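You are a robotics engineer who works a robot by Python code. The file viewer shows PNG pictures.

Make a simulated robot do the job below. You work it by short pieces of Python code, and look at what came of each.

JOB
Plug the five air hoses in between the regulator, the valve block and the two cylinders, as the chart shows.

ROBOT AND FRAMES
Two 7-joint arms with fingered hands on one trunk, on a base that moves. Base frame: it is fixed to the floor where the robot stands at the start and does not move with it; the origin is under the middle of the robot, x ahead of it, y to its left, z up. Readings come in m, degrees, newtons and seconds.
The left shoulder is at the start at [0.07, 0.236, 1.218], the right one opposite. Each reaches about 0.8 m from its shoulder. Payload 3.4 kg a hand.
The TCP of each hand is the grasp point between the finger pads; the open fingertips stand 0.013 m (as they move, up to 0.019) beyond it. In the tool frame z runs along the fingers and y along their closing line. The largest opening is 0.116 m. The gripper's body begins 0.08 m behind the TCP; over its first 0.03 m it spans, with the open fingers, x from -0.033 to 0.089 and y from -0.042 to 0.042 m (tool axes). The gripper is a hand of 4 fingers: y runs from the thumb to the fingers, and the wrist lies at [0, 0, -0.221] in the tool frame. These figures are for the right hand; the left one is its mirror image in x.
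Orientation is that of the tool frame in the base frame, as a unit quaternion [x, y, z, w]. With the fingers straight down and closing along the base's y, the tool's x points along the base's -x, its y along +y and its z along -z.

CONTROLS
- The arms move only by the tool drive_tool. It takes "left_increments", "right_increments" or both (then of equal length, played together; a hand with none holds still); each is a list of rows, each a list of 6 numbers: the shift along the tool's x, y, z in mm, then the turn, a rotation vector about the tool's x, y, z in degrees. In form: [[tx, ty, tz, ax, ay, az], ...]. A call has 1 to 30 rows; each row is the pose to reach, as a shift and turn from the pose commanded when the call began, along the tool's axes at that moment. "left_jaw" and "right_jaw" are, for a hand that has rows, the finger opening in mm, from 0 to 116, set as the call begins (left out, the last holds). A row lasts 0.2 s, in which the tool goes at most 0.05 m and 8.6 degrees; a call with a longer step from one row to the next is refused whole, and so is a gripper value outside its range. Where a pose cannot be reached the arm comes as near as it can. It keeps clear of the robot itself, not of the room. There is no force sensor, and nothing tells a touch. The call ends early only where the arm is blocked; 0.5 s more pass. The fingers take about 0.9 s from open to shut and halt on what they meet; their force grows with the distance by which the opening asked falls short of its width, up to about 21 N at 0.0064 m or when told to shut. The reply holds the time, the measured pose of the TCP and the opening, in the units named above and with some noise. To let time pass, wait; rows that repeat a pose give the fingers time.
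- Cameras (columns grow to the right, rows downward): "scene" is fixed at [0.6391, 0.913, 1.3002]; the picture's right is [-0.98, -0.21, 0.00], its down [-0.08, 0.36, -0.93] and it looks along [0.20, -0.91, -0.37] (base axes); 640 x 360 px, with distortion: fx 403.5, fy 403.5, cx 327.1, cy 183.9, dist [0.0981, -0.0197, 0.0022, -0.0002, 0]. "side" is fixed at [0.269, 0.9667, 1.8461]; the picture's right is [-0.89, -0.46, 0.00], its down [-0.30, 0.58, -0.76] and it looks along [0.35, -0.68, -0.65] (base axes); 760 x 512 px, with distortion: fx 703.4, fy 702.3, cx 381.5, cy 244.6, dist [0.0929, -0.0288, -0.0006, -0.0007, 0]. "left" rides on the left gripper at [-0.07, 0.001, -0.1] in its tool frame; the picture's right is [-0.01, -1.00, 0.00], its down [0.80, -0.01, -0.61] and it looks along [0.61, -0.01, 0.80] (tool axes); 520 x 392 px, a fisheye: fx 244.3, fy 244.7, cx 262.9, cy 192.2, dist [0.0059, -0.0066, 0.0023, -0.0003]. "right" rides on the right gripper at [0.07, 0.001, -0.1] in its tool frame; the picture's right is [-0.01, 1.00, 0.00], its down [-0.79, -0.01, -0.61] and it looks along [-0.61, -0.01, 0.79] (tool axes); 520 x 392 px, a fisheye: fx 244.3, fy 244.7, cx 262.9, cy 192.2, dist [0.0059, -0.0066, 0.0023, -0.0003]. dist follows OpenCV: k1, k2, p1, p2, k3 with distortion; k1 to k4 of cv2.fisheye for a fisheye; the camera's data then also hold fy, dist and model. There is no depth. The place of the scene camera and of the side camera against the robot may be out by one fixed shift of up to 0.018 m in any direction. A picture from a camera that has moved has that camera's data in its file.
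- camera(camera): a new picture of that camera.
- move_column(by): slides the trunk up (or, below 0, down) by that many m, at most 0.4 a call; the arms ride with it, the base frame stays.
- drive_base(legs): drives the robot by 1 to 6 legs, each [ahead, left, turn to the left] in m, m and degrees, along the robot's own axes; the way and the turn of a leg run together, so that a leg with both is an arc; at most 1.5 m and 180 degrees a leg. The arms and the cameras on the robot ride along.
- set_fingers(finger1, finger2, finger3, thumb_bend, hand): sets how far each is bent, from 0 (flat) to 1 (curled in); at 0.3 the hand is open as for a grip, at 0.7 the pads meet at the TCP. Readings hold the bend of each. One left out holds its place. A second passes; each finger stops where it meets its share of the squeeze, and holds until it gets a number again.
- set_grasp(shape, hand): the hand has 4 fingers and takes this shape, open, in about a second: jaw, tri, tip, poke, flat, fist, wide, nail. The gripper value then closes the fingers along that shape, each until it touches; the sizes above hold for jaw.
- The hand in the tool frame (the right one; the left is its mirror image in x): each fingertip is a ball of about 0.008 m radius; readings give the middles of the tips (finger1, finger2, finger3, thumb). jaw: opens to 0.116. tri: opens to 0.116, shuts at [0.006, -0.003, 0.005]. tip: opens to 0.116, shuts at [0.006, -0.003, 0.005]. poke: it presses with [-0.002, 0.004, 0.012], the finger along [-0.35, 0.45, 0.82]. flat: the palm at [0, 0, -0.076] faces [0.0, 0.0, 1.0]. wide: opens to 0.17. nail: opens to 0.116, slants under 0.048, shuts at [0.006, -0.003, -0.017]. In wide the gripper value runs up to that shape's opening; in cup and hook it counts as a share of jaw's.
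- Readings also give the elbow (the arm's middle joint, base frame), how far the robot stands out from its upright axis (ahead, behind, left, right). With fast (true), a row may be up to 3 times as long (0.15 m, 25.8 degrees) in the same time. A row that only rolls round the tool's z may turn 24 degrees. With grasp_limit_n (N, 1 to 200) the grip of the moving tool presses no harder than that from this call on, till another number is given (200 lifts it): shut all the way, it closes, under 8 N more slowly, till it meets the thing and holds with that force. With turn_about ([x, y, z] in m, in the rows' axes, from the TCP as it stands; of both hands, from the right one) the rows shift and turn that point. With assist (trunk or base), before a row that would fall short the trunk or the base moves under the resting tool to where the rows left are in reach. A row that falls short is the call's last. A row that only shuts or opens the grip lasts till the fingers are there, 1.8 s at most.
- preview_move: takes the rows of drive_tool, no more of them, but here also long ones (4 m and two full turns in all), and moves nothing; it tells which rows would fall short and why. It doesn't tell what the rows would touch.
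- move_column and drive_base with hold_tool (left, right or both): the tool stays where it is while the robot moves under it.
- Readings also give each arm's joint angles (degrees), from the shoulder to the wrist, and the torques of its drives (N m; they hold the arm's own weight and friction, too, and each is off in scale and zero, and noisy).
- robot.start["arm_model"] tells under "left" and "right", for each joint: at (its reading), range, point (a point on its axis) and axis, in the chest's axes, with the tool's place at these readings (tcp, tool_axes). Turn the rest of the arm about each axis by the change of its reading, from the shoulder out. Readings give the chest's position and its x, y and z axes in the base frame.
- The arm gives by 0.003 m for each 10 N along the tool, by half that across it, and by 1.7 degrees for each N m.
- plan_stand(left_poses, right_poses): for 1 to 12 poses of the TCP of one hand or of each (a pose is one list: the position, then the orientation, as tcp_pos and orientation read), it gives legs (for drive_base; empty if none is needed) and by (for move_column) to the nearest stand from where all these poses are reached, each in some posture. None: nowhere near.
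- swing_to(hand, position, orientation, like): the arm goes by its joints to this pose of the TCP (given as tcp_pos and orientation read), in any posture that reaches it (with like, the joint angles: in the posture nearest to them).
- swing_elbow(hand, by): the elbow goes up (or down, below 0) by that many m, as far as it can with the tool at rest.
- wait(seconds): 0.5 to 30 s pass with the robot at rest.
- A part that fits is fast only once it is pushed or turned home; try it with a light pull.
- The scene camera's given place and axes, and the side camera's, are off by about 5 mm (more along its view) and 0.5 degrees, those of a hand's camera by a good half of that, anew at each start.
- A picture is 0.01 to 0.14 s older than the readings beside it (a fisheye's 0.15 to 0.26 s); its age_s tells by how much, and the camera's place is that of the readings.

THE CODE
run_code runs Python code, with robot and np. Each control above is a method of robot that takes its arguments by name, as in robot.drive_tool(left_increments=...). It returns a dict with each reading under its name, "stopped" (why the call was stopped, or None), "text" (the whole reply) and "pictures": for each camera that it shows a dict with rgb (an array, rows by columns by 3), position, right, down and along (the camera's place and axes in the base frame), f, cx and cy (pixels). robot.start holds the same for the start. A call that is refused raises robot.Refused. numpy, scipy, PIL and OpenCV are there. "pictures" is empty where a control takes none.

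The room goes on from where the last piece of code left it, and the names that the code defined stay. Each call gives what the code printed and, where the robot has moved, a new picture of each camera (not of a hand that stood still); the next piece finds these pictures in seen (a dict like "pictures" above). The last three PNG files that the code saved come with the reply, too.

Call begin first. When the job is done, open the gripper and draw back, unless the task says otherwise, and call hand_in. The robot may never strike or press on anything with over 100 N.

Request:
begin()

```text
The code runs in /workdir/runs/start0.
time_s: 0.0
left_tcp_pos: [0.417, 0.1417, 1.1446]
left_orientation: [0.0, 1.0, 0.0, 0.0]
left_width: 0.1156
left_shape: jaw
left_bend: [0.3, 0.3, 0.3, 0.3]
left_fingertips: [[-0.0193, 0.0664, 0.0052], [0.0192, 0.0657, 0.0059], [0.0191, -0.0658, 0.0055], [-0.0185, -0.0667, 0.0051]]
left_joint angles: [93.2, 40.6, -66.6, 108.3, -79.2, 113.2, -19.6]
left_joint torques: [11.42, -0.29, 5.75, 0.76, 0.02, -0.05, -0.01]
left_elbow: [0.2932, 0.3942, 1.2409]
right_tcp_pos: [0.3778, -0.1645, 1.2092]
right_orientation: [0.0, 1.0, 0.001, 0.0]
right_width: 0.1159
right_shape: jaw
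right_bend: [0.3, 0.3, 0.3, 0.3]
right_fingertips: [[0.0185, 0.066, 0.0049], [-0.0188, 0.0658, 0.0049], [-0.0191, -0.0662, 0.0042], [0.0195, -0.0655, 0.0048]]
right_joint angles: [-14.1, 146.5, 41.5, 110.3, -34.6, 82.9, 135.8]
right_joint torques: [6.56, 2.29, 2.37, -4.26, -0.05, 0.01, -0.03]
right_elbow: [0.1505, -0.3736, 1.445]
trunk travel left (down, up): [-0.725, 0.215]
robot x, y, heading: [-0.0, -0.0, 0.0]
stands out: [0.512, 0.263, 0.465, 0.445]
chest position: [0.0034, 0.0003, 1.2191]
chest axes: [[1.0, 0.0, -0.0024], [0.0, 1.0, 0.0], [0.0024, 0.0, 1.0]]
at 0 s; pictures: scene, right, left, side
```

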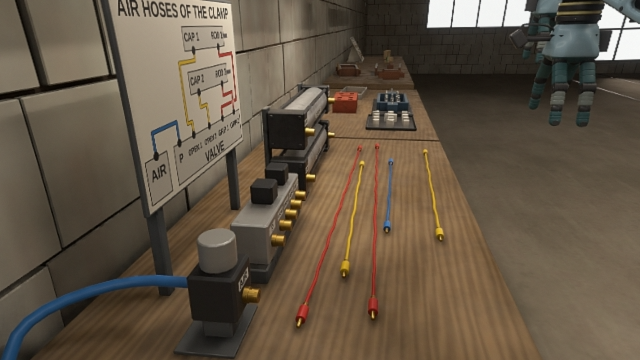

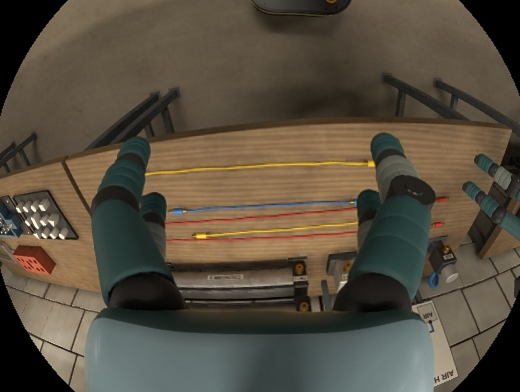

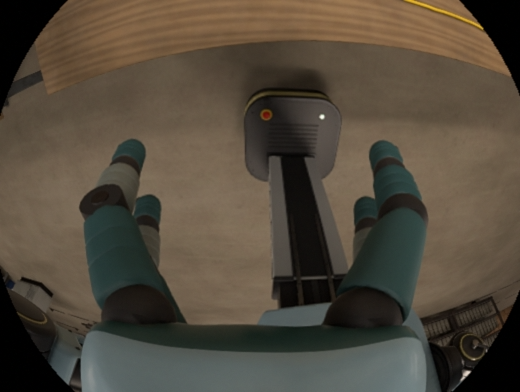

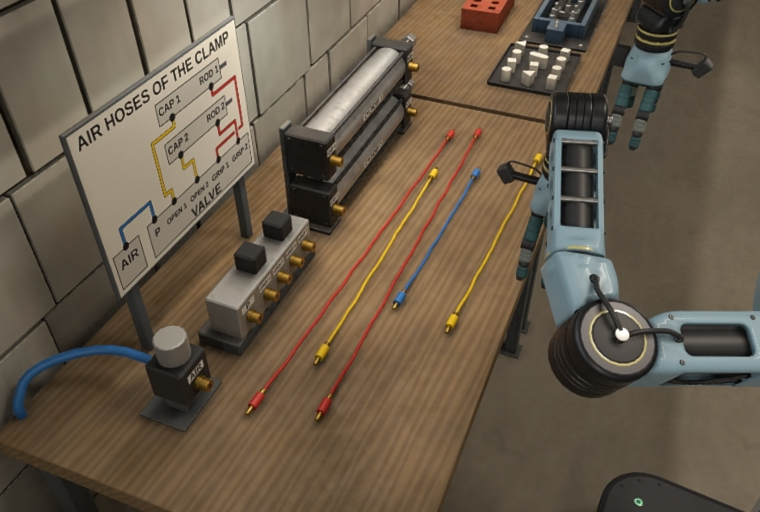

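```python
import cv2, json, os, time
from PIL import Image
print(robot.start.keys())
print(robot.start['arm_model'])
for k,v in robot.start['pictures'].items():
    print(k,{a:b for a,b in v.items() if a!='rgb'})
def crop(img,x0,y0,x1,y1,s,name):
    im=cv2.resize(img[y0:y1,x0:x1],None,fx=s,fy=s,interpolation=cv2.INTER_CUBIC)
    Image.fromarray(im).save(name)
P=robot.start['pictures']
crop(P['side']['rgb'],50,0,280,310,4,'a.png')
crop(P['side']['rgb'],130,20,560,440,2.6,'b.png')
crop(P['scene']['rgb'],100,0,470,360,3,'c.png')
print(os.listdir('.'))
```

```text
dict_keys(['stopped', 'text', 'time_s', 'left_tcp_pos', 'left_orientation', 'left_width', 'left_shape', 'left_bend', 'left_fingertips', 'left_joint angles', 'left_joint torques', 'left_elbow', 'right_tcp_pos', 'right_orientation', 'right_width', 'right_shape', 'right_bend', 'right_fingertips', 'right_joint angles', 'right_joint torques', 'right_elbow', 'trunk travel left (down, up)', 'robot x, y, heading', 'stands out', 'chest position', 'chest axes', 'pictures', 'arm_model'])
{'left': {'at': [93.2, 40.56, -66.64, 108.27, -79.19, 113.16, -19.57], 'range': [[-66.0, 170.0], [-23.0, 147.0], [-147.0, 147.0], [2.0, 144.0], [-164.0, 164.0], [-115.0, 115.0], [-172.0, 172.0]], 'point': [[0.0671, 0.1692, 0.0003], [0.0671, 0.2361, 0.0003], [0.1293, 0.2894, 0.0039], [0.2909, 0.3939, 0.0247], [0.3465, 0.3212, 0.0682], [0.4096, 0.1425, 0.1497], [0.4099, 0.1425, 0.0947]], 'axis': [[0.0, -1.0, 0.0], [-0.0583, 0.0, 0.9983], [-0.7584, -0.6503, -0.0443], [0.3109, -0.3012, -0.9014], [-0.3061, 0.8662, -0.395], [0.9421, 0.3352, 0.0048], [-0.0052, 0.0002, 1.0]], 'slides': [False, False, False, False, False, False, False], 'tcp': [0.4108, 0.1424, -0.0717], 'tool_axes': [[-1.0, -0.0002, -0.0052], [-0.0002, 1.0, -0.0002], [0.0052, -0.0002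, -1.0]]}, 'right': {'at': [-14.12, 146.52, 41.48, 110.31, -34.57, 82.92, 135.76], 'range': [[-66.0, 170.0], [-23.0, 147.0], [-147.0, 147.0], [2.0, 144.0], [-164.0, 164.0], [-115.0, 115.0], [-172.0, 172.0]], 'point': [[0.0671, -0.1692, 0.0002], [0.0671, -0.2361, 0.0002], [0.0836, -0.2814, 0.0667], [0.1456, -0.3711, 0.2266], [0.2266, -0.3116, 0.2386], [0.37, -0.1651, 0.2142], [0.3703, -0.165, 0.1592]], 'axis': [[0.0, -1.0, 0.0], [-0.9703, 0.0, 0.2417], [0.2016, -0.5516, 0.8094], [-0.5428, 0.6249, 0.5611], [0.6946, 0.7096, -0.1183], [-0.7148, 0.6993, -0.0027], [0.0055, 0.0017, -1.0]], 'slides': [False, False, False, False, False, False, False], 'tcp': [0.3712, -0.1647, -0.0073], 'tool_axes': [[-1.0, 0.0023, -0.0055], [0.0023, 1.0, 0.0017], [0.0055, 0.0017, -1.0]]}}
scene {'position': array([0.6391, 0.913 , 1.3002]), 'right': array([-0.9772, -0.2121,  0.    ]), 'down': array([-0.0776,  0.3576, -0.9306]), 'along': array([ 0.1974, -0.9095, -0.3659]), 'f': 403.5, 'cx': 327.1, 'cy': 183.9, 'fy': 403.5, 'dist': array([ 0.0981, -0.0197,  0.0022, -0.0002,  0.    ]), 'model': 'radial', 'age_s': 0.112}
right {'position': array([ 0.3067, -0.1633,  1.3081]), 'right': array([1.170e-02, 9.999e-01, 8.000e-04]), 'down': array([ 0.7942, -0.0098,  0.6076]), 'along': array([ 0.6076, -0.0064, -0.7943]), 'f': 244.3, 'cx': 262.9, 'cy': 192.2, 'fy': 244.7, 'dist': array([ 0.0059, -0.0066,  0.0023, -0.0003]), 'model': 'fisheye', 'age_s': 0.241}
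left {'position': array([0.4864, 0.1436, 1.244 ]), 'right': array([ 0.0096, -1.    ,  0.001 ]), 'down': array([-0.7948, -0.007 ,  0.6069]), 'along': array([-0.6068, -0.0067, -0.7948]), 'f': 244.3, 'cx': 262.9, 'cy': 192.2, 'fy': 244.7, 'dist': array([ 0.0059, -0.0066,  0.0023, -0.0003]), 'model': 'fisheye', 'age_s': 0.17}
side {'position': array([0.269 , 0.9667, 1.8461]), 'right': array([-0.8877, -0.4604,  0.    ]), 'down': array([-0.299 ,  0.5765, -0.7604]), 'along': array([ 0.3501, -0.675 , -0.6495]), 'f': 703.4, 'cx': 381.5, 'cy': 244.6, 'fy': 702.3, 'dist': array([ 0.0929, -0.0288, -0.0006, -0.0007,  0.    ]), 'model': 'radial', 'age_s': 0.096}
['now.json', '.link', '.new', 'a.png', '.mark', 'c.png', '.shown', 'printed.txt', 'pics', 'b.png']
at 0 s; pictures: a.png, b.png, c.png
```

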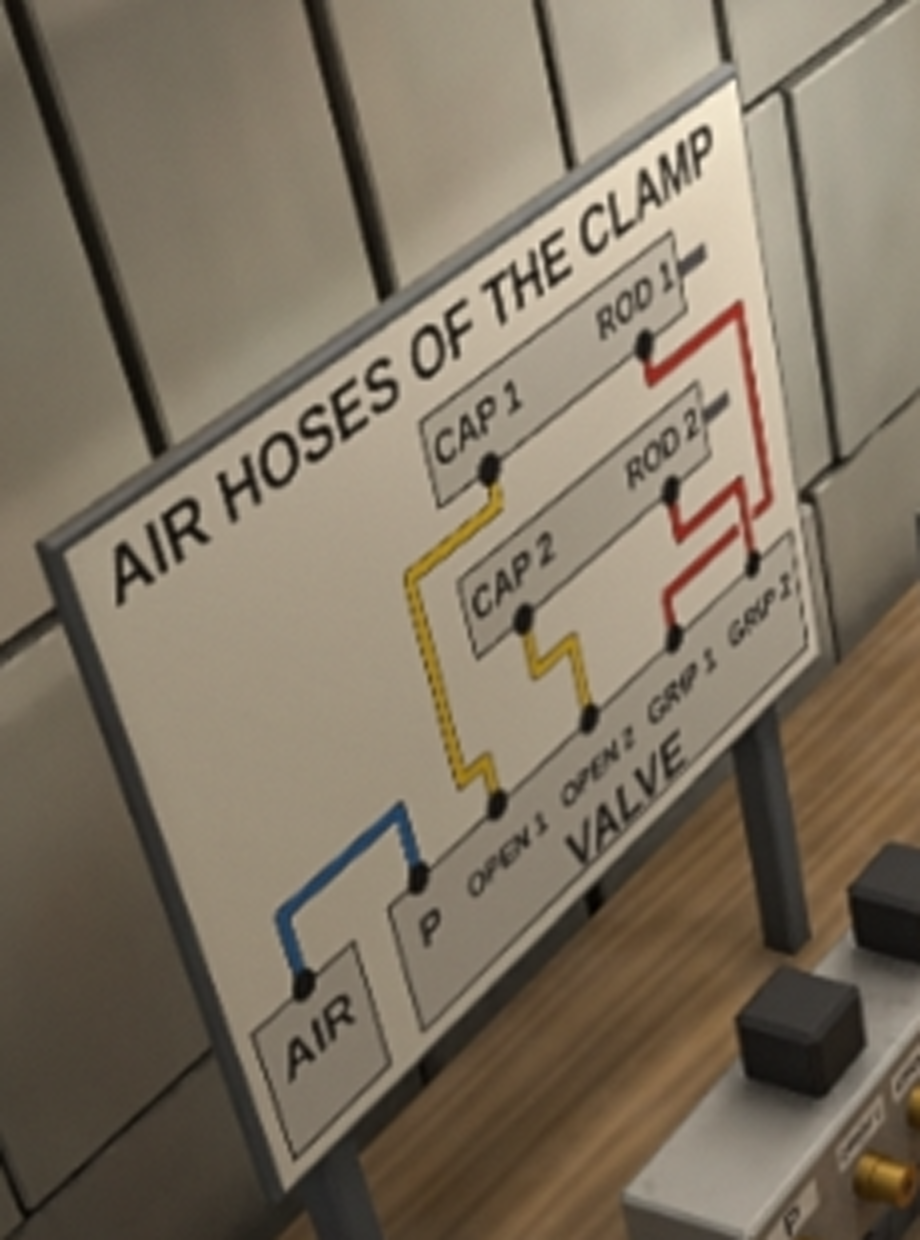

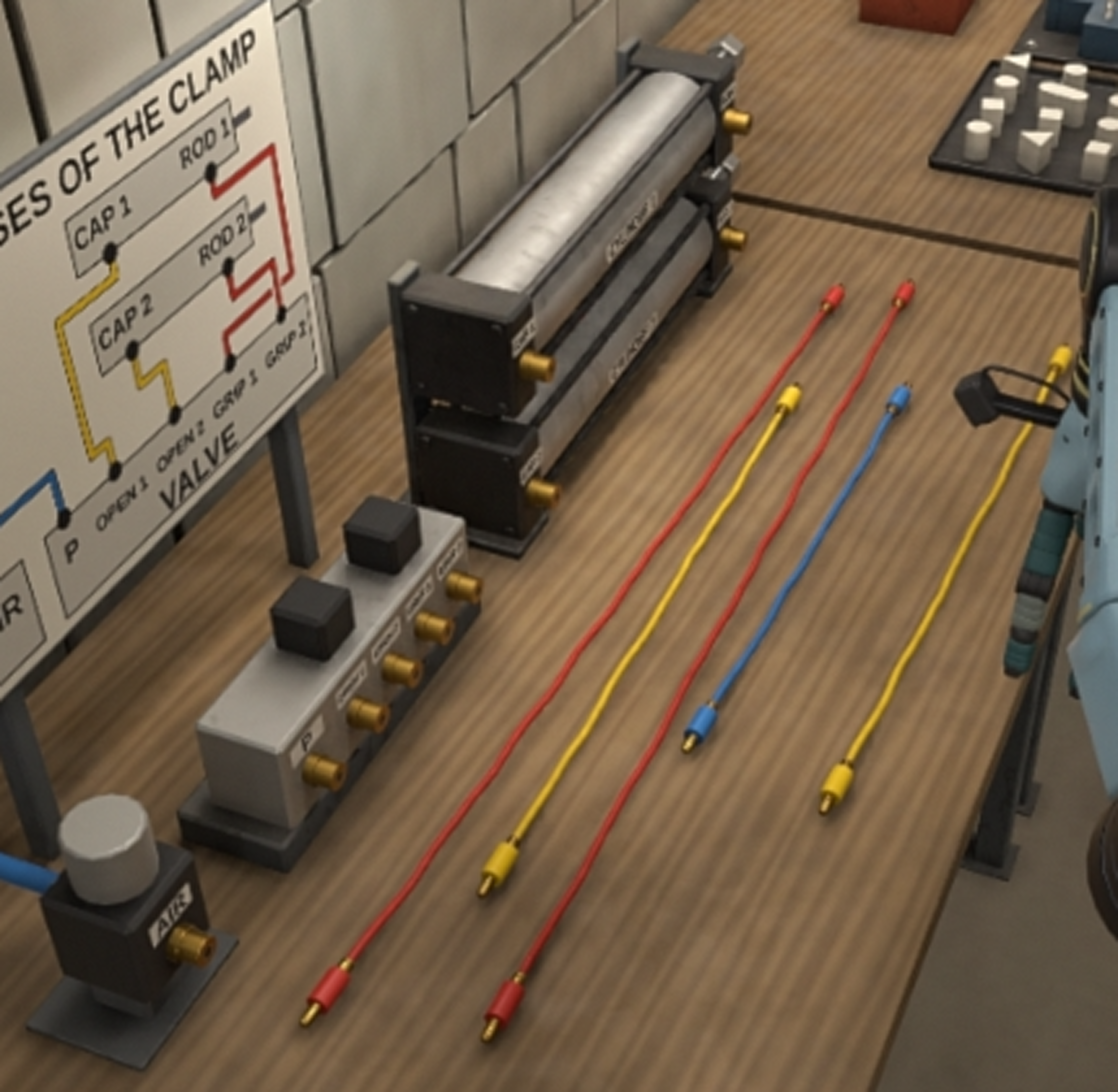

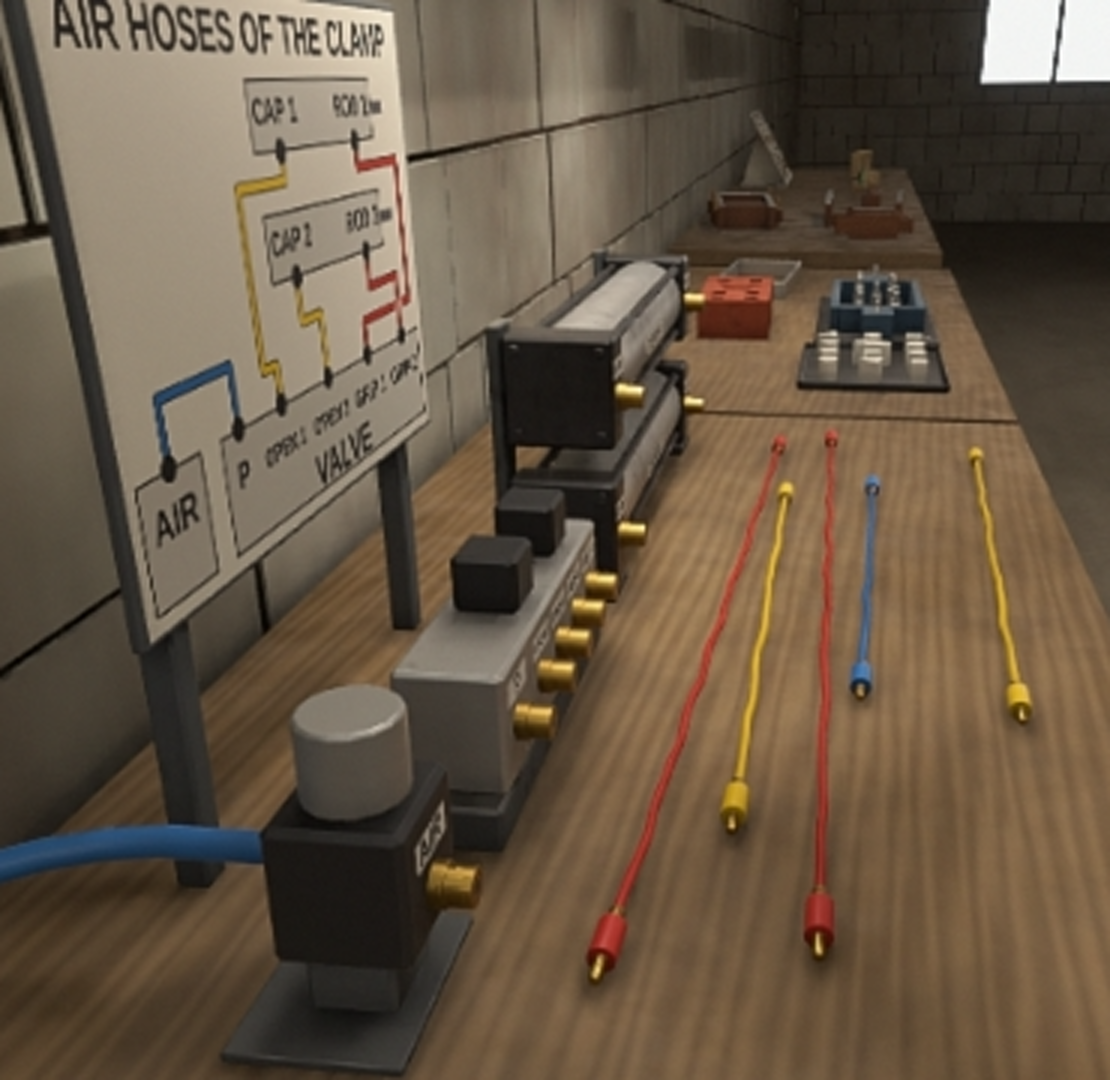

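```python
from scipy.spatial.transform import Rotation as Rot
np.set_printoptions(precision=4,suppress=True,linewidth=160)
def camR(c): 
    M=np.array([c['right'],c['down'],c['along']],float)
    u,s,vt=np.linalg.svd(M); return u@vt
def camK(c): return np.array([[c['f'],0,c['cx']],[0,c.get('fy',c['f']),c['cy']],[0,0,1.]])
def ray(c,uv):
    p=np.array(uv,float).reshape(-1,1,2)
    if c['model']=='fisheye':
        x=(p[:,0,0]-c['cx'])/c['f']; y=(p[:,0,1]-c['cy'])/c['fy']
        td=np.hypot(x,y); t=td.copy(); k=c['dist']
        for _ in range(12):
            t=td/(1+k[0]*t**2+k[1]*t**4+k[2]*t**6+k[3]*t**8)
        s=np.sin(t)/np.maximum(td,1e-9)
        d=np.stack([x*s,y*s,np.cos(t)],1)
    else:
        q=cv2.undistortPoints(p,camK(c),np.array(c['dist'],float))[:,0]
        d=np.c_[q,np.ones(len(q))]
    d=d@camR(c); d/=np.linalg.norm(d,axis=1,keepdims=True)
    return d[0] if np.ndim(uv)==1 else d
def proj(c,X):
    X0=np.array(X,float); Xc=(X0.reshape(-1,3)-c['position'])@camR(c).T
    if c['model']=='fisheye':
        r=np.hypot(Xc[:,0],Xc[:,1]); t=np.arctan2(r,Xc[:,2]); k=c['dist']
        td=t*(1+k[0]*t**2+k[1]*t**4+k[2]*t**6+k[3]*t**8)
        s=td/np.maximum(r,1e-12)
        uv=np.stack([c['cx']+c['f']*Xc[:,0]*s,c['cy']+c['fy']*Xc[:,1]*s],1)
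    else:
        uv=cv2.projectPoints(Xc,np.zeros(3),np.zeros(3),camK(c),np.array(c['dist'],float))[0][:,0]
    return uv[0] if X0.ndim==1 else uv
def tri(obs):
    A=np.zeros((3,3));b=np.zeros(3)
    for c,uv in obs:
        d=ray(c,uv);M=np.eye(3)-np.outer(d,d);A+=M;b+=M@c['position']
    X=np.linalg.solve(A,b)
    return X,[np.round(proj(c,X)-uv,1) for c,uv in obs]
def onz(c,uv,z):
    d=ray(c,uv);return c['position']+d*(z-c['position'][2])/d[2]
def sb(x,y): return np.array([130+(x+.5)/2.6-.5,20+(y+.5)/2.6-.5])
def sc(x,y): return np.array([100+(x+.5)/3-.5,(y+.5)/3-.5])
pts={'AIR':((205,950),(476,887)),'P':((336,775),(552,722)),'O1':((381,718),(574,677)),'O2':((414,673),(588,643)),'G1':((446,630),(602,613)),'G2':((475,590),(614,586)),
'C1':((548,369),(641,397)),'C2':((552,494),(644,534)),'R1':((745,123),(703,300)),'R2':((741,239),(703,404)),
'redA_L':((328,988),(608,938)),'redB_L':((505,1002),(819,915)),'yelA_L':((500,862),(735,802)),'blue_L':((701,724),(861,677)),'yelB_L':((837,781),(1018,697)),
'redA_R':((833,297),(780,444)),'redB_R':((904,294),(831,438)),'yelA_R':((789,399),(786,490)),'blue_R':((898,399),(872,485)),'yelB_R':((1060,360),(975,455))}
T0={}
for k,(a,b) in pts.items():
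    X,e=tri([(P['side'],sb(*a)),(P['scene'],sc(*b))]);T0[k]=X;print(k,X,e)
crop(P['right']['rgb'],60,100,520,340,2.6,'a.png')
```

```text
AIR [0.8401 0.46   0.9401] [array([1.1, 1.2]), array([-1.4, -1.2])]
P [0.8539 0.3025 0.9404] [array([1.1, 1.1]), array([-1.2, -1. ])]
O1 [0.8586 0.242  0.9394] [array([1.1, 1. ]), array([-1.1, -0.8])]
O2 [0.8634 0.1931 0.9399] [array([0.9, 0.9]), array([-0.9, -0.7])]
G1 [0.8676 0.1436 0.9403] [array([1. , 0.9]), array([-0.9, -0.7])]
G2 [0.8716 0.0961 0.9415] [array([1. , 0.9]), array([-0.9, -0.7])]
C1 [ 0.8851 -0.0469  1.0524] [array([1.1, 0.9]), array([-0.9, -0.7])]
C2 [ 0.8839 -0.0434  0.9323] [array([1.3, 1.3]), array([-1.2, -0.9])]
R1 [ 0.9186 -0.4741  1.0603] [array([1.1, 1. ]), array([-0.8, -0.6])]
R2 [ 0.9187 -0.4758  0.9374] [array([1.2, 1.2]), array([-1. , -0.7])]
redA_L [0.7868 0.4185 0.8862] [array([0.6, 0.9]), array([-0.8, -0.8])]
redB_L [0.6823 0.3752 0.8843] [array([0.3, 0.6]), array([-0.5, -0.6])]
yelA_L [0.7454 0.2763 0.8825] [array([0.6, 0.9]), array([-0.8, -0.8])]
blue_L [0.6819 0.0936 0.8836] [array([0.5, 0.8]), array([-0.6, -0.6])]
yelB_L [0.5698 0.1007 0.8839] [array([0.4, 0.7]), array([-0.5, -0.5])]
redA_R [ 0.8266 -0.495   0.8877] [array([1. , 1.1]), array([-0.8, -0.6])]
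redB_R [ 0.768  -0.5335  0.8872] [array([0.7, 0.8]), array([-0.6, -0.5])]
yelA_R [ 0.7937 -0.3142  0.8895] [array([0.7, 0.7]), array([-0.6, -0.4])]
blue_R [ 0.7065 -0.364   0.8856] [array([0.8, 1. ]), array([-0.7, -0.6])]
yelB_R [ 0.596  -0.4891  0.8886] [array([0.4, 0.5]), array([-0.4, -0.3])]
at 0 s; pictures: a.png
```

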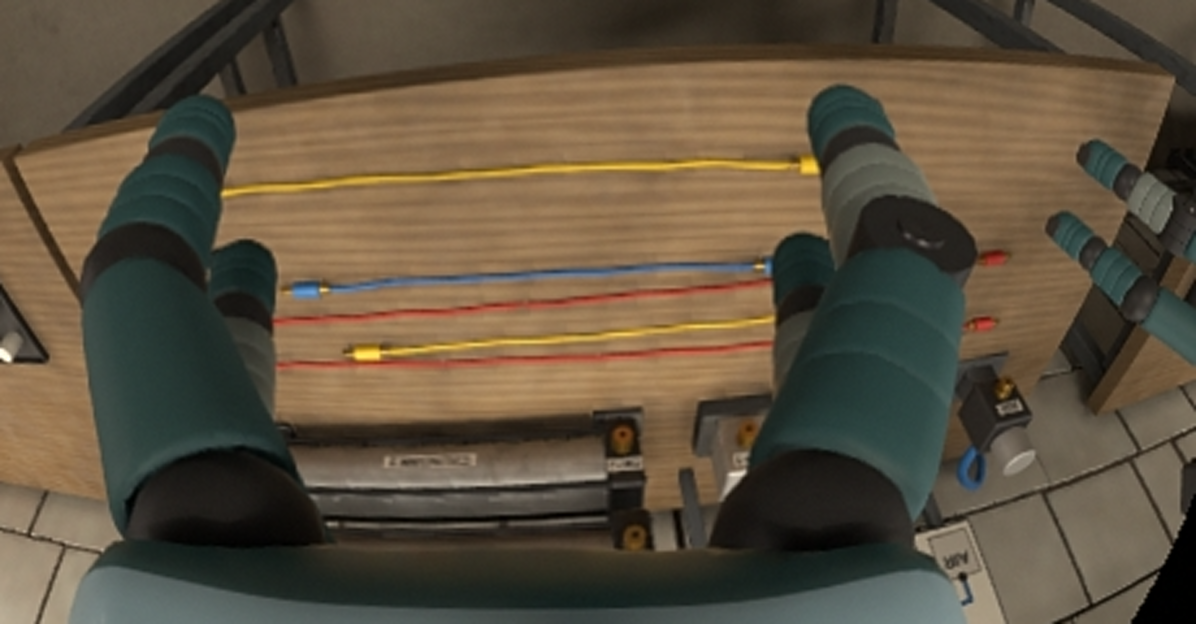

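```python
for uv in [(440,510),(490,390),(530,295)]: print('edge side',onz(P['side'],uv,0.875))
for uv in [(540,358),(480,222),(438,140)]: print('edge scene',onz(P['scene'],uv,0.875))
for uv in [(70,157),(260,121),(400,118),(510,128)]: print('edge right',onz(P['right'],uv,0.875))
for uv in [(290,92),(247,110),(340,110)]: print('base',onz(P['left'],uv,0.2),onz(P['left'],uv,0.3))
AM=robot.start['arm_model']
def fk(hand,q,full=False):
    m=AM[hand];R=np.eye(3);t=np.zeros(3);pts=[];axs=[]
    for i in range(7):
        p=np.array(m['point'][i]);a=np.array(m['axis'][i]);a=a/np.linalg.norm(a)
        pts.append(R@p+t);axs.append(R@a)
        Ri=Rot.from_rotvec(a*np.radians(q[i]-m['at'][i])).as_matrix()
        t=R@(p-Ri@p)+t;R=R@Ri
    pos=R@np.array(m['tcp'])+t;Rt=R@np.array(m['tool_axes']).T
    return (pos,Rt,np.array(pts),np.array(axs)) if full else (pos,Rt)
print(fk('left',AM['left']['at']))
def ik(hand,pos,R,q0,it=150,center=0.02):
    rg=np.array(AM[hand]['range']);q=np.array(q0,float);mid=rg.mean(1);half=(rg[:,1]-rg[:,0])/2
    for k in range(it):
        p,Rt,pts,axs=fk(hand,q,True)
        e=np.r_[pos-p,0.3*Rot.from_matrix(R@Rt.T).as_rotvec()]
        J=np.vstack([np.cross(axs,p-pts).T,0.3*axs.T])
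        Jp=J.T@np.linalg.inv(J@J.T+1e-4*np.eye(6))
        g=-((q-mid)/half)**5*(center*10 if k<it-15 else 0)
        dq=Jp@e+(np.eye(7)-Jp@J)@g
        n=np.abs(dq).max()
        if n>0.25:dq*=0.25/n
        q=np.clip(q+np.degrees(dq),rg[:,0],rg[:,1])
        if n<2e-4:break
    p,Rt=fk(hand,q)
    return q,np.linalg.norm(pos-p),np.degrees(np.linalg.norm(Rot.from_matrix(R@Rt.T).as_rotvec())),np.min(np.minimum(q-rg[:,0],rg[:,1]-q))
S=robot.start
CMD={h:(np.array(S[h+'_tcp_pos']),Rot.from_quat(S[h+'_orientation']).as_matrix()) for h in('left','right')}
def meas(h,r=None):
    r=r or S
    return np.array(r[h+'_tcp_pos']),Rot.from_quat(r[h+'_orientation']).as_matrix()
def upd(r):
    global S
    S=r
    if r.get('stopped'): print('STOPPED:',r['stopped'])
    return r
r=upd(robot.set_grasp(shape='tri',hand='right'));print(r['right_fingertips'])
for w in (40,18,0):
    r=upd(robot.drive_tool(right_increments=[[0]*6]*2,right_jaw=w));print(w,r['right_width'],r['right_fingertips'],r['right_bend'])
r=upd(robot.drive_tool(right_increments=[[0]*6]*2,right_jaw=18))
print(r['text'])
r=upd(robot.set_grasp(shape='tip',hand='left'));print(r['left_fingertips'])
for w in (40,18,0,18):
    r=upd(robot.drive_tool(left_increments=[[0]*6]*2,left_jaw=w));print(w,r['left_width'],r['left_fingertips'],r['left_bend'])
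```

```text
edge side [0.4411 0.449  0.875 ]
edge side [0.4525 0.2114 0.875 ]
edge side [ 0.465  -0.0413  0.875 ]
edge scene [0.452  0.4211 0.875 ]
edge scene [0.4747 0.0146 0.875 ]
edge scene [ 0.5417 -0.6995  0.875 ]
edge right [ 0.5209 -0.6502  0.875 ]
edge right [ 0.4707 -0.1703  0.875 ]
edge right [0.4511 0.1152 0.875 ]
edge right [0.4234 0.5186 0.875 ]
base [0.2305 0.0237 0.2   ] [0.255  0.0352 0.3   ]
base [0.1445 0.2094 0.2   ] [0.1773 0.2031 0.3   ]
base [ 0.1608 -0.2104  0.2   ] [ 0.1919 -0.1765  0.3   ]
(array([ 0.4108,  0.1424, -0.0717]), array([[-1.    , -0.0002,  0.0052],
       [-0.0002,  1.    , -0.0002],
       [-0.0052, -0.0002, -1.    ]]))
[[0.0185, 0.066, 0.0049], [-0.0188, 0.0658, 0.0049], [-0.0191, -0.0662, 0.0042], [0.0195, -0.0655, 0.0048]]
40 0.0397 [[0.0184, 0.0281, 0.0049], [-0.019, 0.0282, 0.0054], [-0.0197, -0.0277, 0.0039], [0.0187, -0.0279, 0.0045]] [0.56, 0.56, 0.56, 0.56]
18 0.0165 [[0.0189, 0.0151, 0.0038], [-0.0195, 0.0161, 0.0058], [-0.0196, -0.0158, 0.0051], [0.019, -0.0172, 0.0047]] [0.65, 0.65, 0.65, 0.64]
0 0.0 [[0.0187, 0.0057, 0.0041], [-0.0189, 0.0047, 0.0039], [-0.0185, -0.0055, 0.0034], [0.0189, -0.004, 0.0041]] [0.71, 0.71, 0.71, 0.71]
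time_s: 8.0
left_tcp_pos: [0.4172, 0.1415, 1.1441]
left_orientation: [0.0, 1.0, 0.0, 0.0]
left_width: 0.1156
left_shape: jaw
left_bend: [0.3, 0.3, 0.3, 0.3]
left_fingertips: [[-0.0193, 0.0664, 0.0052], [0.0192, 0.0657, 0.0059], [0.0191, -0.0658, 0.0055], [-0.0185, -0.0667, 0.0051]]
left_joint angles: [93.2, 40.5, -66.7, 108.2, -79.2, 113.1, -19.6]
left_joint torques: [11.28, -0.41, 5.82, 0.78, 0.02, -0.09, -0.03]
left_elbow: [0.2932, 0.3942, 1.2409]
right_tcp_pos: [0.3758, -0.1649, 1.2093]
right_orientation: [0.0, 1.0, 0.001, 0.0]
right_width: 0.0178
right_shape: tri
right_bend: [0.64, 0.64, 0.64, 0.64]
right_fingertips: [[0.0192, 0.0165, 0.0036], [-0.0196, 0.0165, 0.0051], [-0.0192, -0.0173, 0.005], [0.0194, -0.0173, 0.0043]]
right_joint angles: [-13.9, 146.4, 41.5, 110.4, -34.5, 83.0, 135.8]
right_joint torques: [6.47, 2.26, 2.37, -4.32, -0.05, -0.02, -0.03]
right_elbow: [0.1467, -0.3709, 1.4457]
right joints allow a turn about the tool's z of: [30.0, -330.0]
trunk travel left (down, up): [-0.725, 0.215]
robot x, y, heading: [-0.0, -0.0, 0.0]
stands out: [0.512, 0.263, 0.465, 0.446]
chest position: [0.0034, 0.0003, 1.2191]
chest axes: [[1.0, 0.0, -0.0024], [0.0, 1.0, 0.0], [0.0024, 0.0, 1.0]]
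[[-0.0193, 0.0664, 0.0052], [0.0192, 0.0657, 0.0059], [0.0191, -0.0658, 0.0055], [-0.0185, -0.0667, 0.0051]]
40 0.0399 [[-0.0198, 0.0273, 0.0048], [0.0194, 0.0277, 0.0053], [0.0196, -0.0276, 0.005], [-0.0197, -0.028, 0.0054]] [0.56, 0.56, 0.56, 0.56]
18 0.0151 [[-0.0184, 0.0083, 0.0016], [0.0192, 0.0103, 0.0016], [0.018, -0.0099, 0.0018], [-0.0195, -0.0131, 0.0037]] [0.7, 0.7, 0.7, 0.65]
0 0.0 [[-0.0183, 0.0057, 0.0047], [0.0187, 0.0047, 0.0043], [0.0193, -0.0052, 0.0041], [-0.0192, -0.0046, 0.0039]] [0.71, 0.72, 0.71, 0.7]
18 0.0172 [[-0.0196, 0.0169, 0.0054], [0.0185, 0.017, 0.005], [0.0187, -0.0161, 0.0049], [-0.0192, -0.0173, 0.0052]] [0.64, 0.64, 0.64, 0.64]
at 15 s; pictures: scene, right, left, side
```

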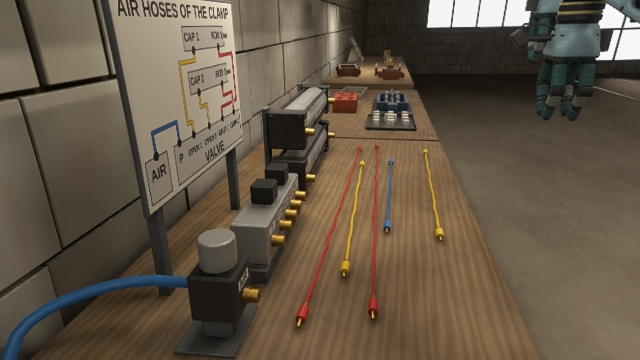

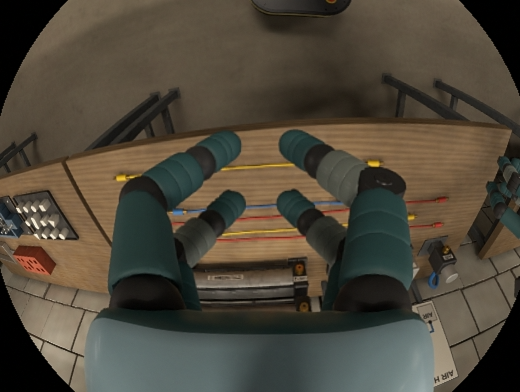

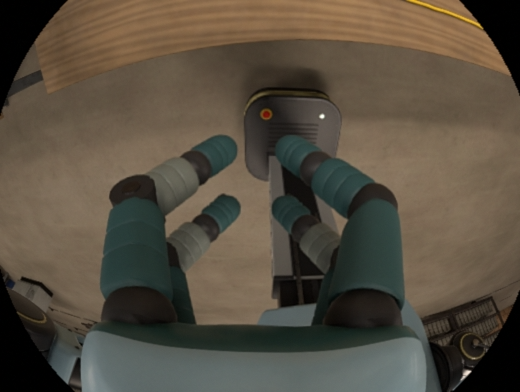

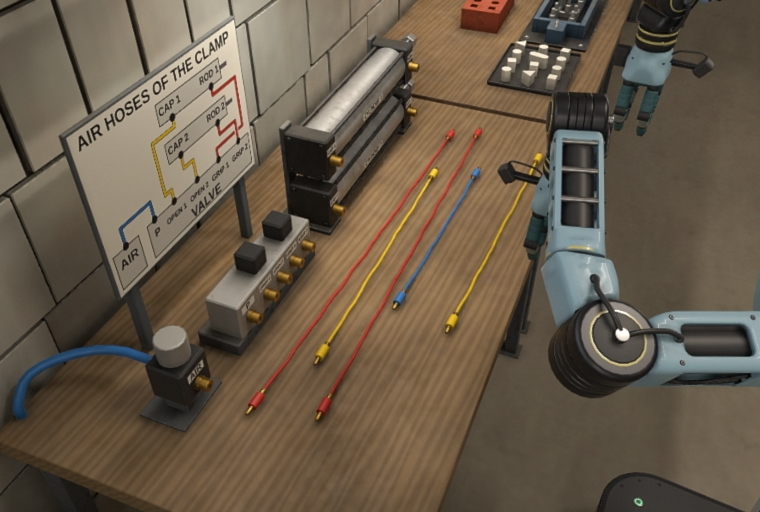

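```python
def sync(h):
    CMD[h]=meas(h)
def mkrows(h,wps,step=0.04,astep=7.0):
    p0,R0=CMD[h];rows=[];poses=[];pp,Rp=p0,R0
    for (p,R) in wps:
        p=np.array(p,float)
        rv=Rot.from_matrix(Rp.T@R).as_rotvec()
        n=max(1,int(np.ceil(max(np.linalg.norm(p-pp)/step,np.degrees(np.linalg.norm(rv))/astep)-1e-9)))
        for i in range(1,n+1):
            poses.append((pp+(p-pp)*i/n,Rp@Rot.from_rotvec(rv*i/n).as_matrix()))
        pp,Rp=p,R
    return poses
def torows(h,poses):
    p0,R0=CMD[h]
    return [list(map(float,np.r_[R0.T@(p-p0)*1000,np.degrees(Rot.from_matrix(R0.T@R).as_rotvec())])) for p,R in poses]
def err(h):
    p,R=meas(h);return (p-CMD[h][0])*1000,np.degrees(Rot.from_matrix(R@CMD[h][1].T).as_rotvec())
def path(h,wps,jaw=None,step=0.04,astep=7.0,hold=0,quiet=False,**kw):
    poses=mkrows(h,wps,step,astep);poses+= [poses[-1]]*hold
    while poses:
        ch,poses=poses[:30],poses[30:]
        a={h+'_increments':torows(h,ch)};a.update(kw)
        if jaw is not None:a[h+'_jaw']=jaw;jaw=None
        r=upd(robot.drive_tool(**a));CMD[h]=ch[-1]
        e,ea=err(h)
        if r['stopped'] or np.linalg.norm(e)>12 or np.linalg.norm(ea)>5:
            print('!! off',h,e,ea);print(r['text'][:400]);sync(h);return None
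    if not quiet:print(h,'at',meas(h)[0],'err',np.round(e,1),np.round(ea,1),'w',r[h+'_width'],'q',r[h+'_joint angles'])
    return r
def mv(h,p=None,R=None,d=None,**kw):
    p=CMD[h][0] if p is None else np.array(p,float)
    if d is not None:p=p+np.array(d,float)
    return path(h,[(p,CMD[h][1] if R is None else R)],**kw)
def ori(h,yaw,tilt=0,roll=0):
    # hand leans so that the fingers point down and toward heading yaw; the camera trails on the opposite side
    R=np.diag([-1.,1,-1]) if h=='right' else np.diag([1.,-1,-1])
    return Rot.from_euler('z',yaw,degrees=True).as_matrix()@Rot.from_euler('x',roll,degrees=True).as_matrix()@Rot.from_euler('y',-tilt,degrees=True).as_matrix()@R
def quat(R):return list(map(float,Rot.from_matrix(R).as_quat()))
def cam(n):
    r=robot.camera(camera=n);return r['pictures'][n]
def base(legs,**kw):
    r=upd(robot.drive_base(legs=legs,**kw));sync('left');sync('right');print('base',r['robot x, y, heading'],r['chest position'],r['left_tcp_pos'],r['right_tcp_pos']);return r
def column(by,**kw):
    r=upd(robot.move_column(by=by,**kw));sync('left');sync('right');print('chest',r['chest position'],r['left_tcp_pos'],r['right_tcp_pos']);return r
def tochest(p,R,cp=None):
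    C=np.array(S['chest axes']).T;cp=np.array(S['chest position']) if cp is None else np.array(cp)
    return C.T@(np.array(p)-cp),C.T@R
robot.set_grasp(shape='jaw',hand='left');upd(robot.set_grasp(shape='jaw',hand='right'))
base([[0.17,0,0]])
mv('right',[0.66,-0.33,1.05],ori('right',0,0))
```

```text
base [0.1719, 0.0015, -0.1] [0.1751, -0.0001, 1.2198] [0.5875, 0.1425, 1.1432] [0.5478, -0.1651, 1.2086]
right at [ 0.66   -0.3299  1.0499] err [ 0.   0.1 -0.1] [ 0.1 -0.  -0. ] w 0.1157 q [-40.5, 129.1, 33.2, 96.4, -62.0, 74.0, 116.6]
at 22 s; pictures: scene, right, left, side
```

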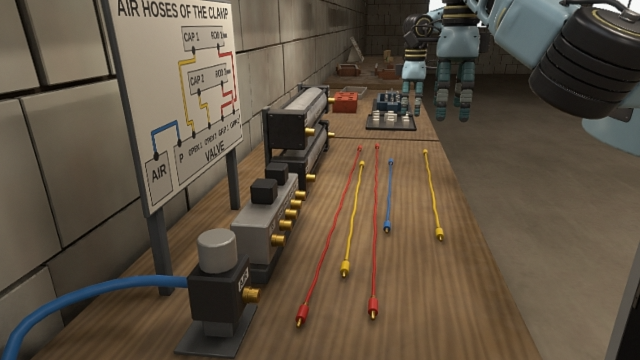

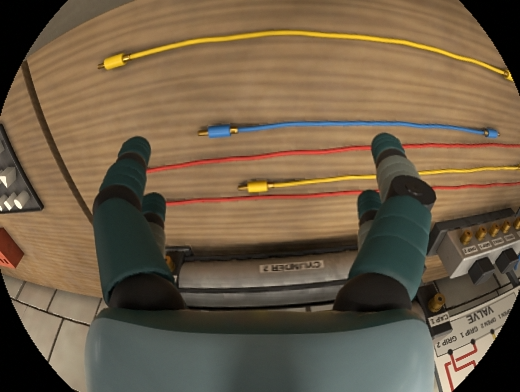

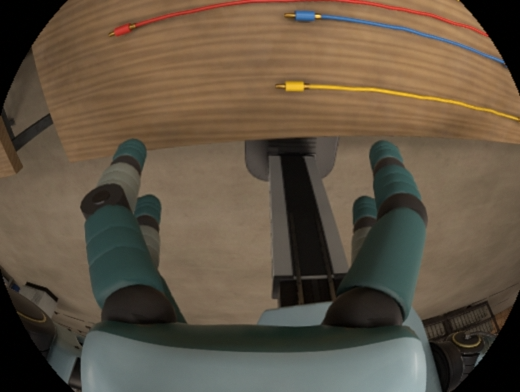

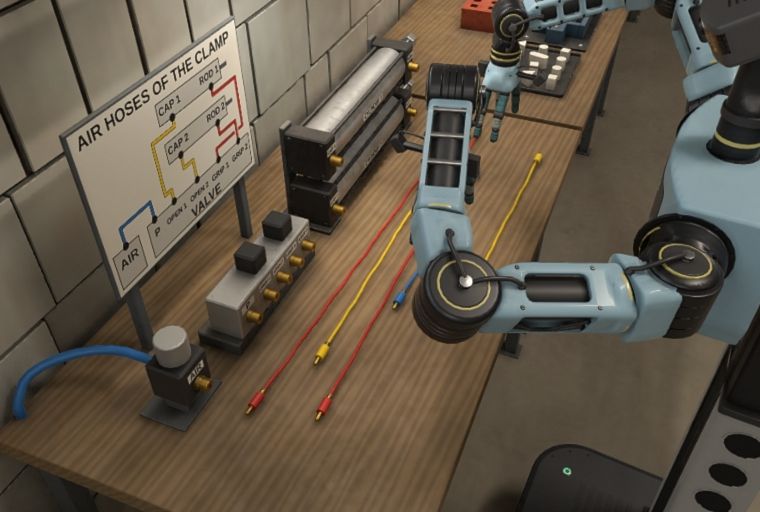

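```python
V={}
V['a']=cam('right')
mv('right',[0.70,-0.36,0.93]);V['b']=cam('right')
mv('right',[0.76,-0.30,0.93]);V['c']=cam('right')
mv('right',[0.72,-0.40,0.93]);V['d']=cam('right')
def zoom(c,X,half=30,s=8,marks=()):
    uv=proj(c,X) if len(X)==3 else np.array(X,float)
    x0=int(round(uv[0]))-half;y0=int(round(uv[1]))-half
    pad=cv2.copyMakeBorder(c['rgb'],200,200,200,200,cv2.BORDER_CONSTANT)
    im=cv2.resize(pad[y0+200:y0+200+2*half,x0+200:x0+200+2*half],None,fx=s,fy=s,interpolation=cv2.INTER_CUBIC)
    im=np.ascontiguousarray(im)
    for t in range(0,2*half):
        if (x0+t)%10==0:
            u=int((t+.5)*s);cv2.line(im,(u,0),(u,8),(255,255,255),1);cv2.putText(im,str(x0+t),(u-12,20),0,0.38,(255,255,255),1)
        if (y0+t)%10==0:
            u=int((t+.5)*s);cv2.line(im,(0,u),(8,u),(255,255,255),1);cv2.putText(im,str(y0+t),(10,u+4),0,0.38,(255,255,255),1)
    for m in marks:
        m=proj(c,m) if len(m)==3 else m
        cv2.drawMarker(im,(int(round((m[0]-x0+.5)*s-.5)),int(round((m[1]-y0+.5)*s-.5))),(0,255,0),cv2.MARKER_CROSS,7,1)
    return im,(x0,y0,s)
def sheet(ims,name,cols=2):
    ims=[i[0] if isinstance(i,tuple) else i for i in ims]
    H=max(i.shape[0] for i in ims);W=max(i.shape[1] for i in ims)
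    ims=[cv2.copyMakeBorder(i,0,H-i.shape[0],0,W-i.shape[1],cv2.BORDER_CONSTANT) for i in ims]
    while len(ims)%cols:ims.append(np.zeros_like(ims[0]))
    Image.fromarray(np.vstack([np.hstack(ims[i:i+cols]) for i in range(0,len(ims),cols)])).save(name)
Z=[zoom(V[k],T0['blue_R'],50,6,[T0['blue_R']]) for k in 'abcd'];print([z[1] for z in Z]);sheet(Z,'a.png')
```

```text
right at [ 0.6994 -0.359   0.9317] err [-0.6  1.   1.7] [ 0.2  0.1 -0. ] w 0.1157 q [-62.0, 134.6, 33.6, 81.1, -61.7, 60.4, 108.3]
!! off right [-21.4 -18.8   2.7] [ 0.1146 -0.1146 -0.    ]
time_s: 24.6
left_tcp_pos: [0.5864, 0.1416, 1.1448]
left_orientation: [-0.001, 1.0, 0.0, 0.0]
left_width: 0.116
left_shape: jaw
left_bend: [0.3, 0.3, 0.3, 0.29]
left_fingertips: [[-0.0195, 0.0665, 0.0055], [0.0189, 0.0667, 0.0053], [0.0194, -0.066, 0.0048], [-0.0192, -0.0664, 0.005]]
left_joint angles: [93.3, 40.7, -66.5, 108.6, -78.9, 113.3, -19.2]
left_joint torques: [10.81, -0.78, 5.69, 0.49, -
right at [ 0.7203 -0.4029  0.9301] err [ 0.3 -2.9  0.1] [-0.  -0.1 -0. ] w 0.1157 q [-64.4, 137.2, 29.6, 69.5, -53.3, 60.5, 96.8]
[(183, 86, 6), (205, 101, 6), (143, 47, 6), (271, 75, 6)]
at 26 s; pictures: scene, right, side, a.png
```

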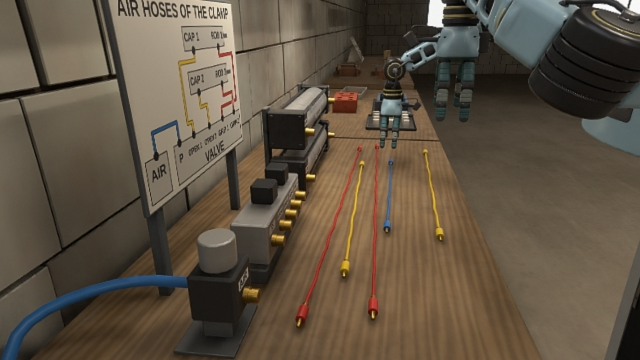

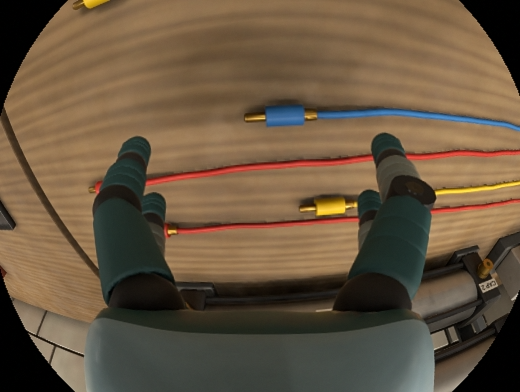

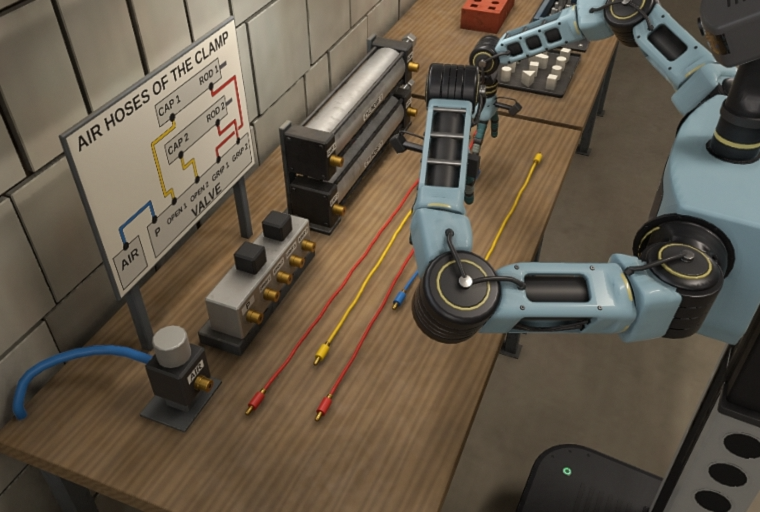

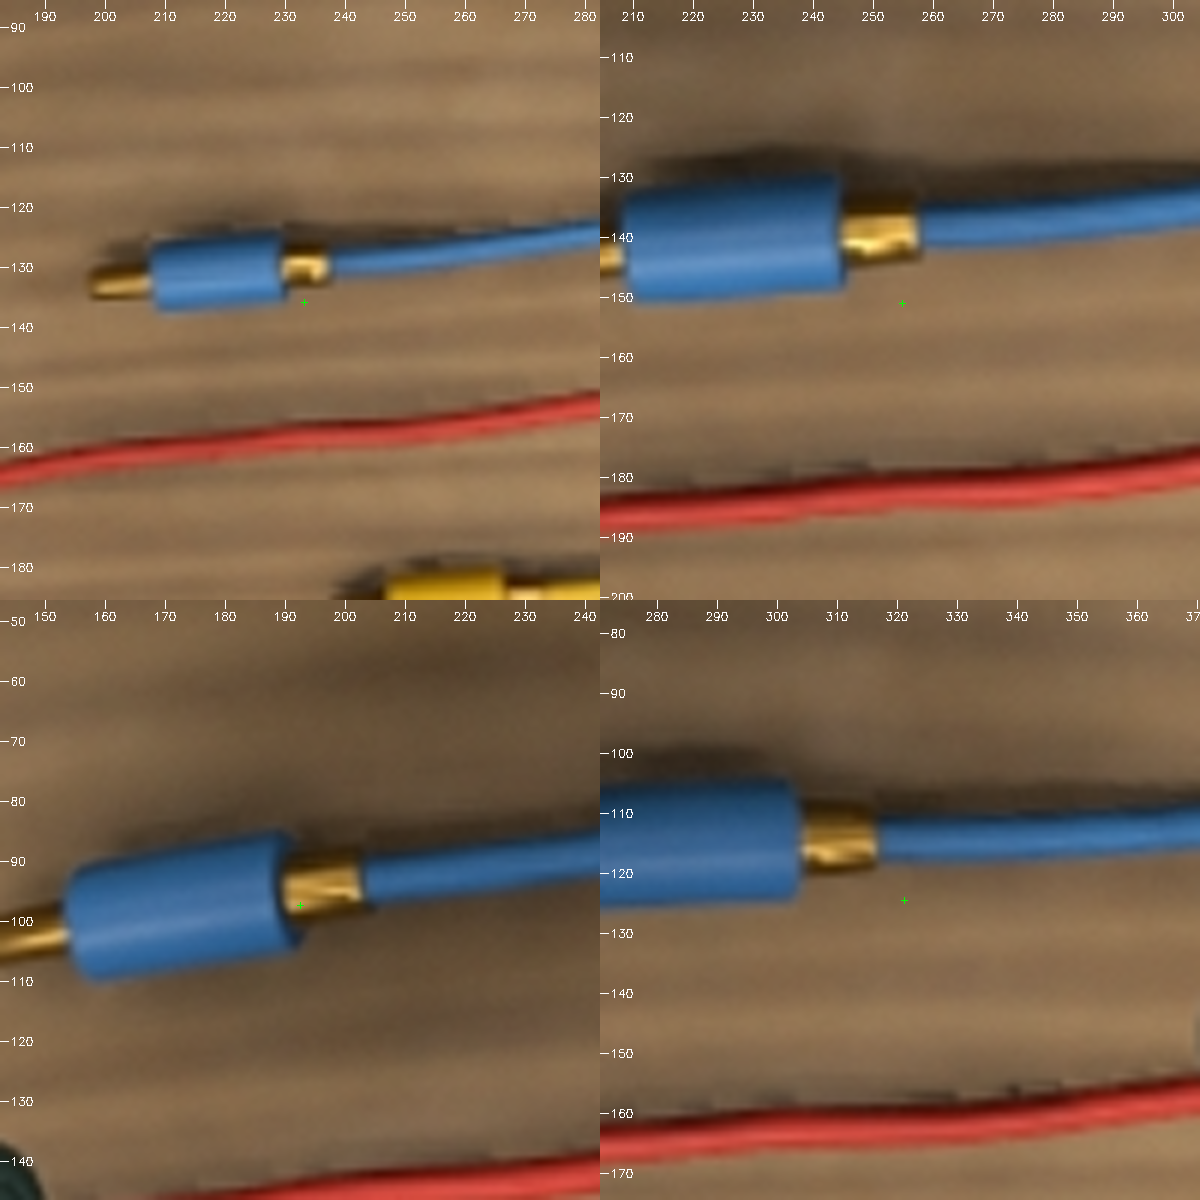

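```python
A,e=tri([(V['a'],(208.3,131.5)),(V['b'],(208.8,141.7)),(V['c'],(155.0,100.6))]);print(A,e)
B,e=tri([(V['a'],(229.5,130.2)),(V['b'],(244.5,139.3)),(V['c'],(190.8,94.7)),(V['d'],(303.5,114.7))]);print(B,e)
C,e=tri([(V['a'],(237.3,129.9)),(V['b'],(257.7,138.8)),(V['c'],(202.7,93.5)),(V['d'],(316.8,114.6))]);print(C,e)
print(np.linalg.norm(A-B),np.linalg.norm(C-B))
z=(A[2]+B[2])/2
print(onz(V['a'],(197.3,132.8),z)-onz(V['a'],(208.3,131.5),z))
d=np.linalg.norm(V['d']['position']-B);print('dia',d*np.arccos(ray(V['d'],(295,104.4))@ray(V['d'],(295.4,125.0))),'ferrule',d*np.arccos(ray(V['d'],(310,108.5))@ray(V['d'],(310,119.7))),'hose',d*np.arccos(ray(V['d'],(325,110.5))@ray(V['d'],(325,118.2))))
sheet([zoom(V[k],A,40,7,[A,B]) for k in 'abcd'],'a.png')
```

```text
[ 0.7111 -0.4008  0.86  ] [array([-0.8,  0.6]), array([0.2, 0.8]), array([ 1.2, -1.9])]
[ 0.7095 -0.372   0.8607] [array([-0.3,  0.1]), array([0.8, 0.6]), array([ 0.4, -1.7]), array([-0.7,  0.8])]
[ 0.7089 -0.3622  0.8618] [array([-0.6,  0.1]), array([0.4, 0.7]), array([ 1., -2.]), array([-0.5,  1. ])]
0.028832847578763626 0.009910772298598977
[ 0.001 -0.015  0.   ]
dia 0.015200369012494327 ferrule 0.008237654209091092 hose 0.005637579190587404
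at 26 s; pictures: a.png
```

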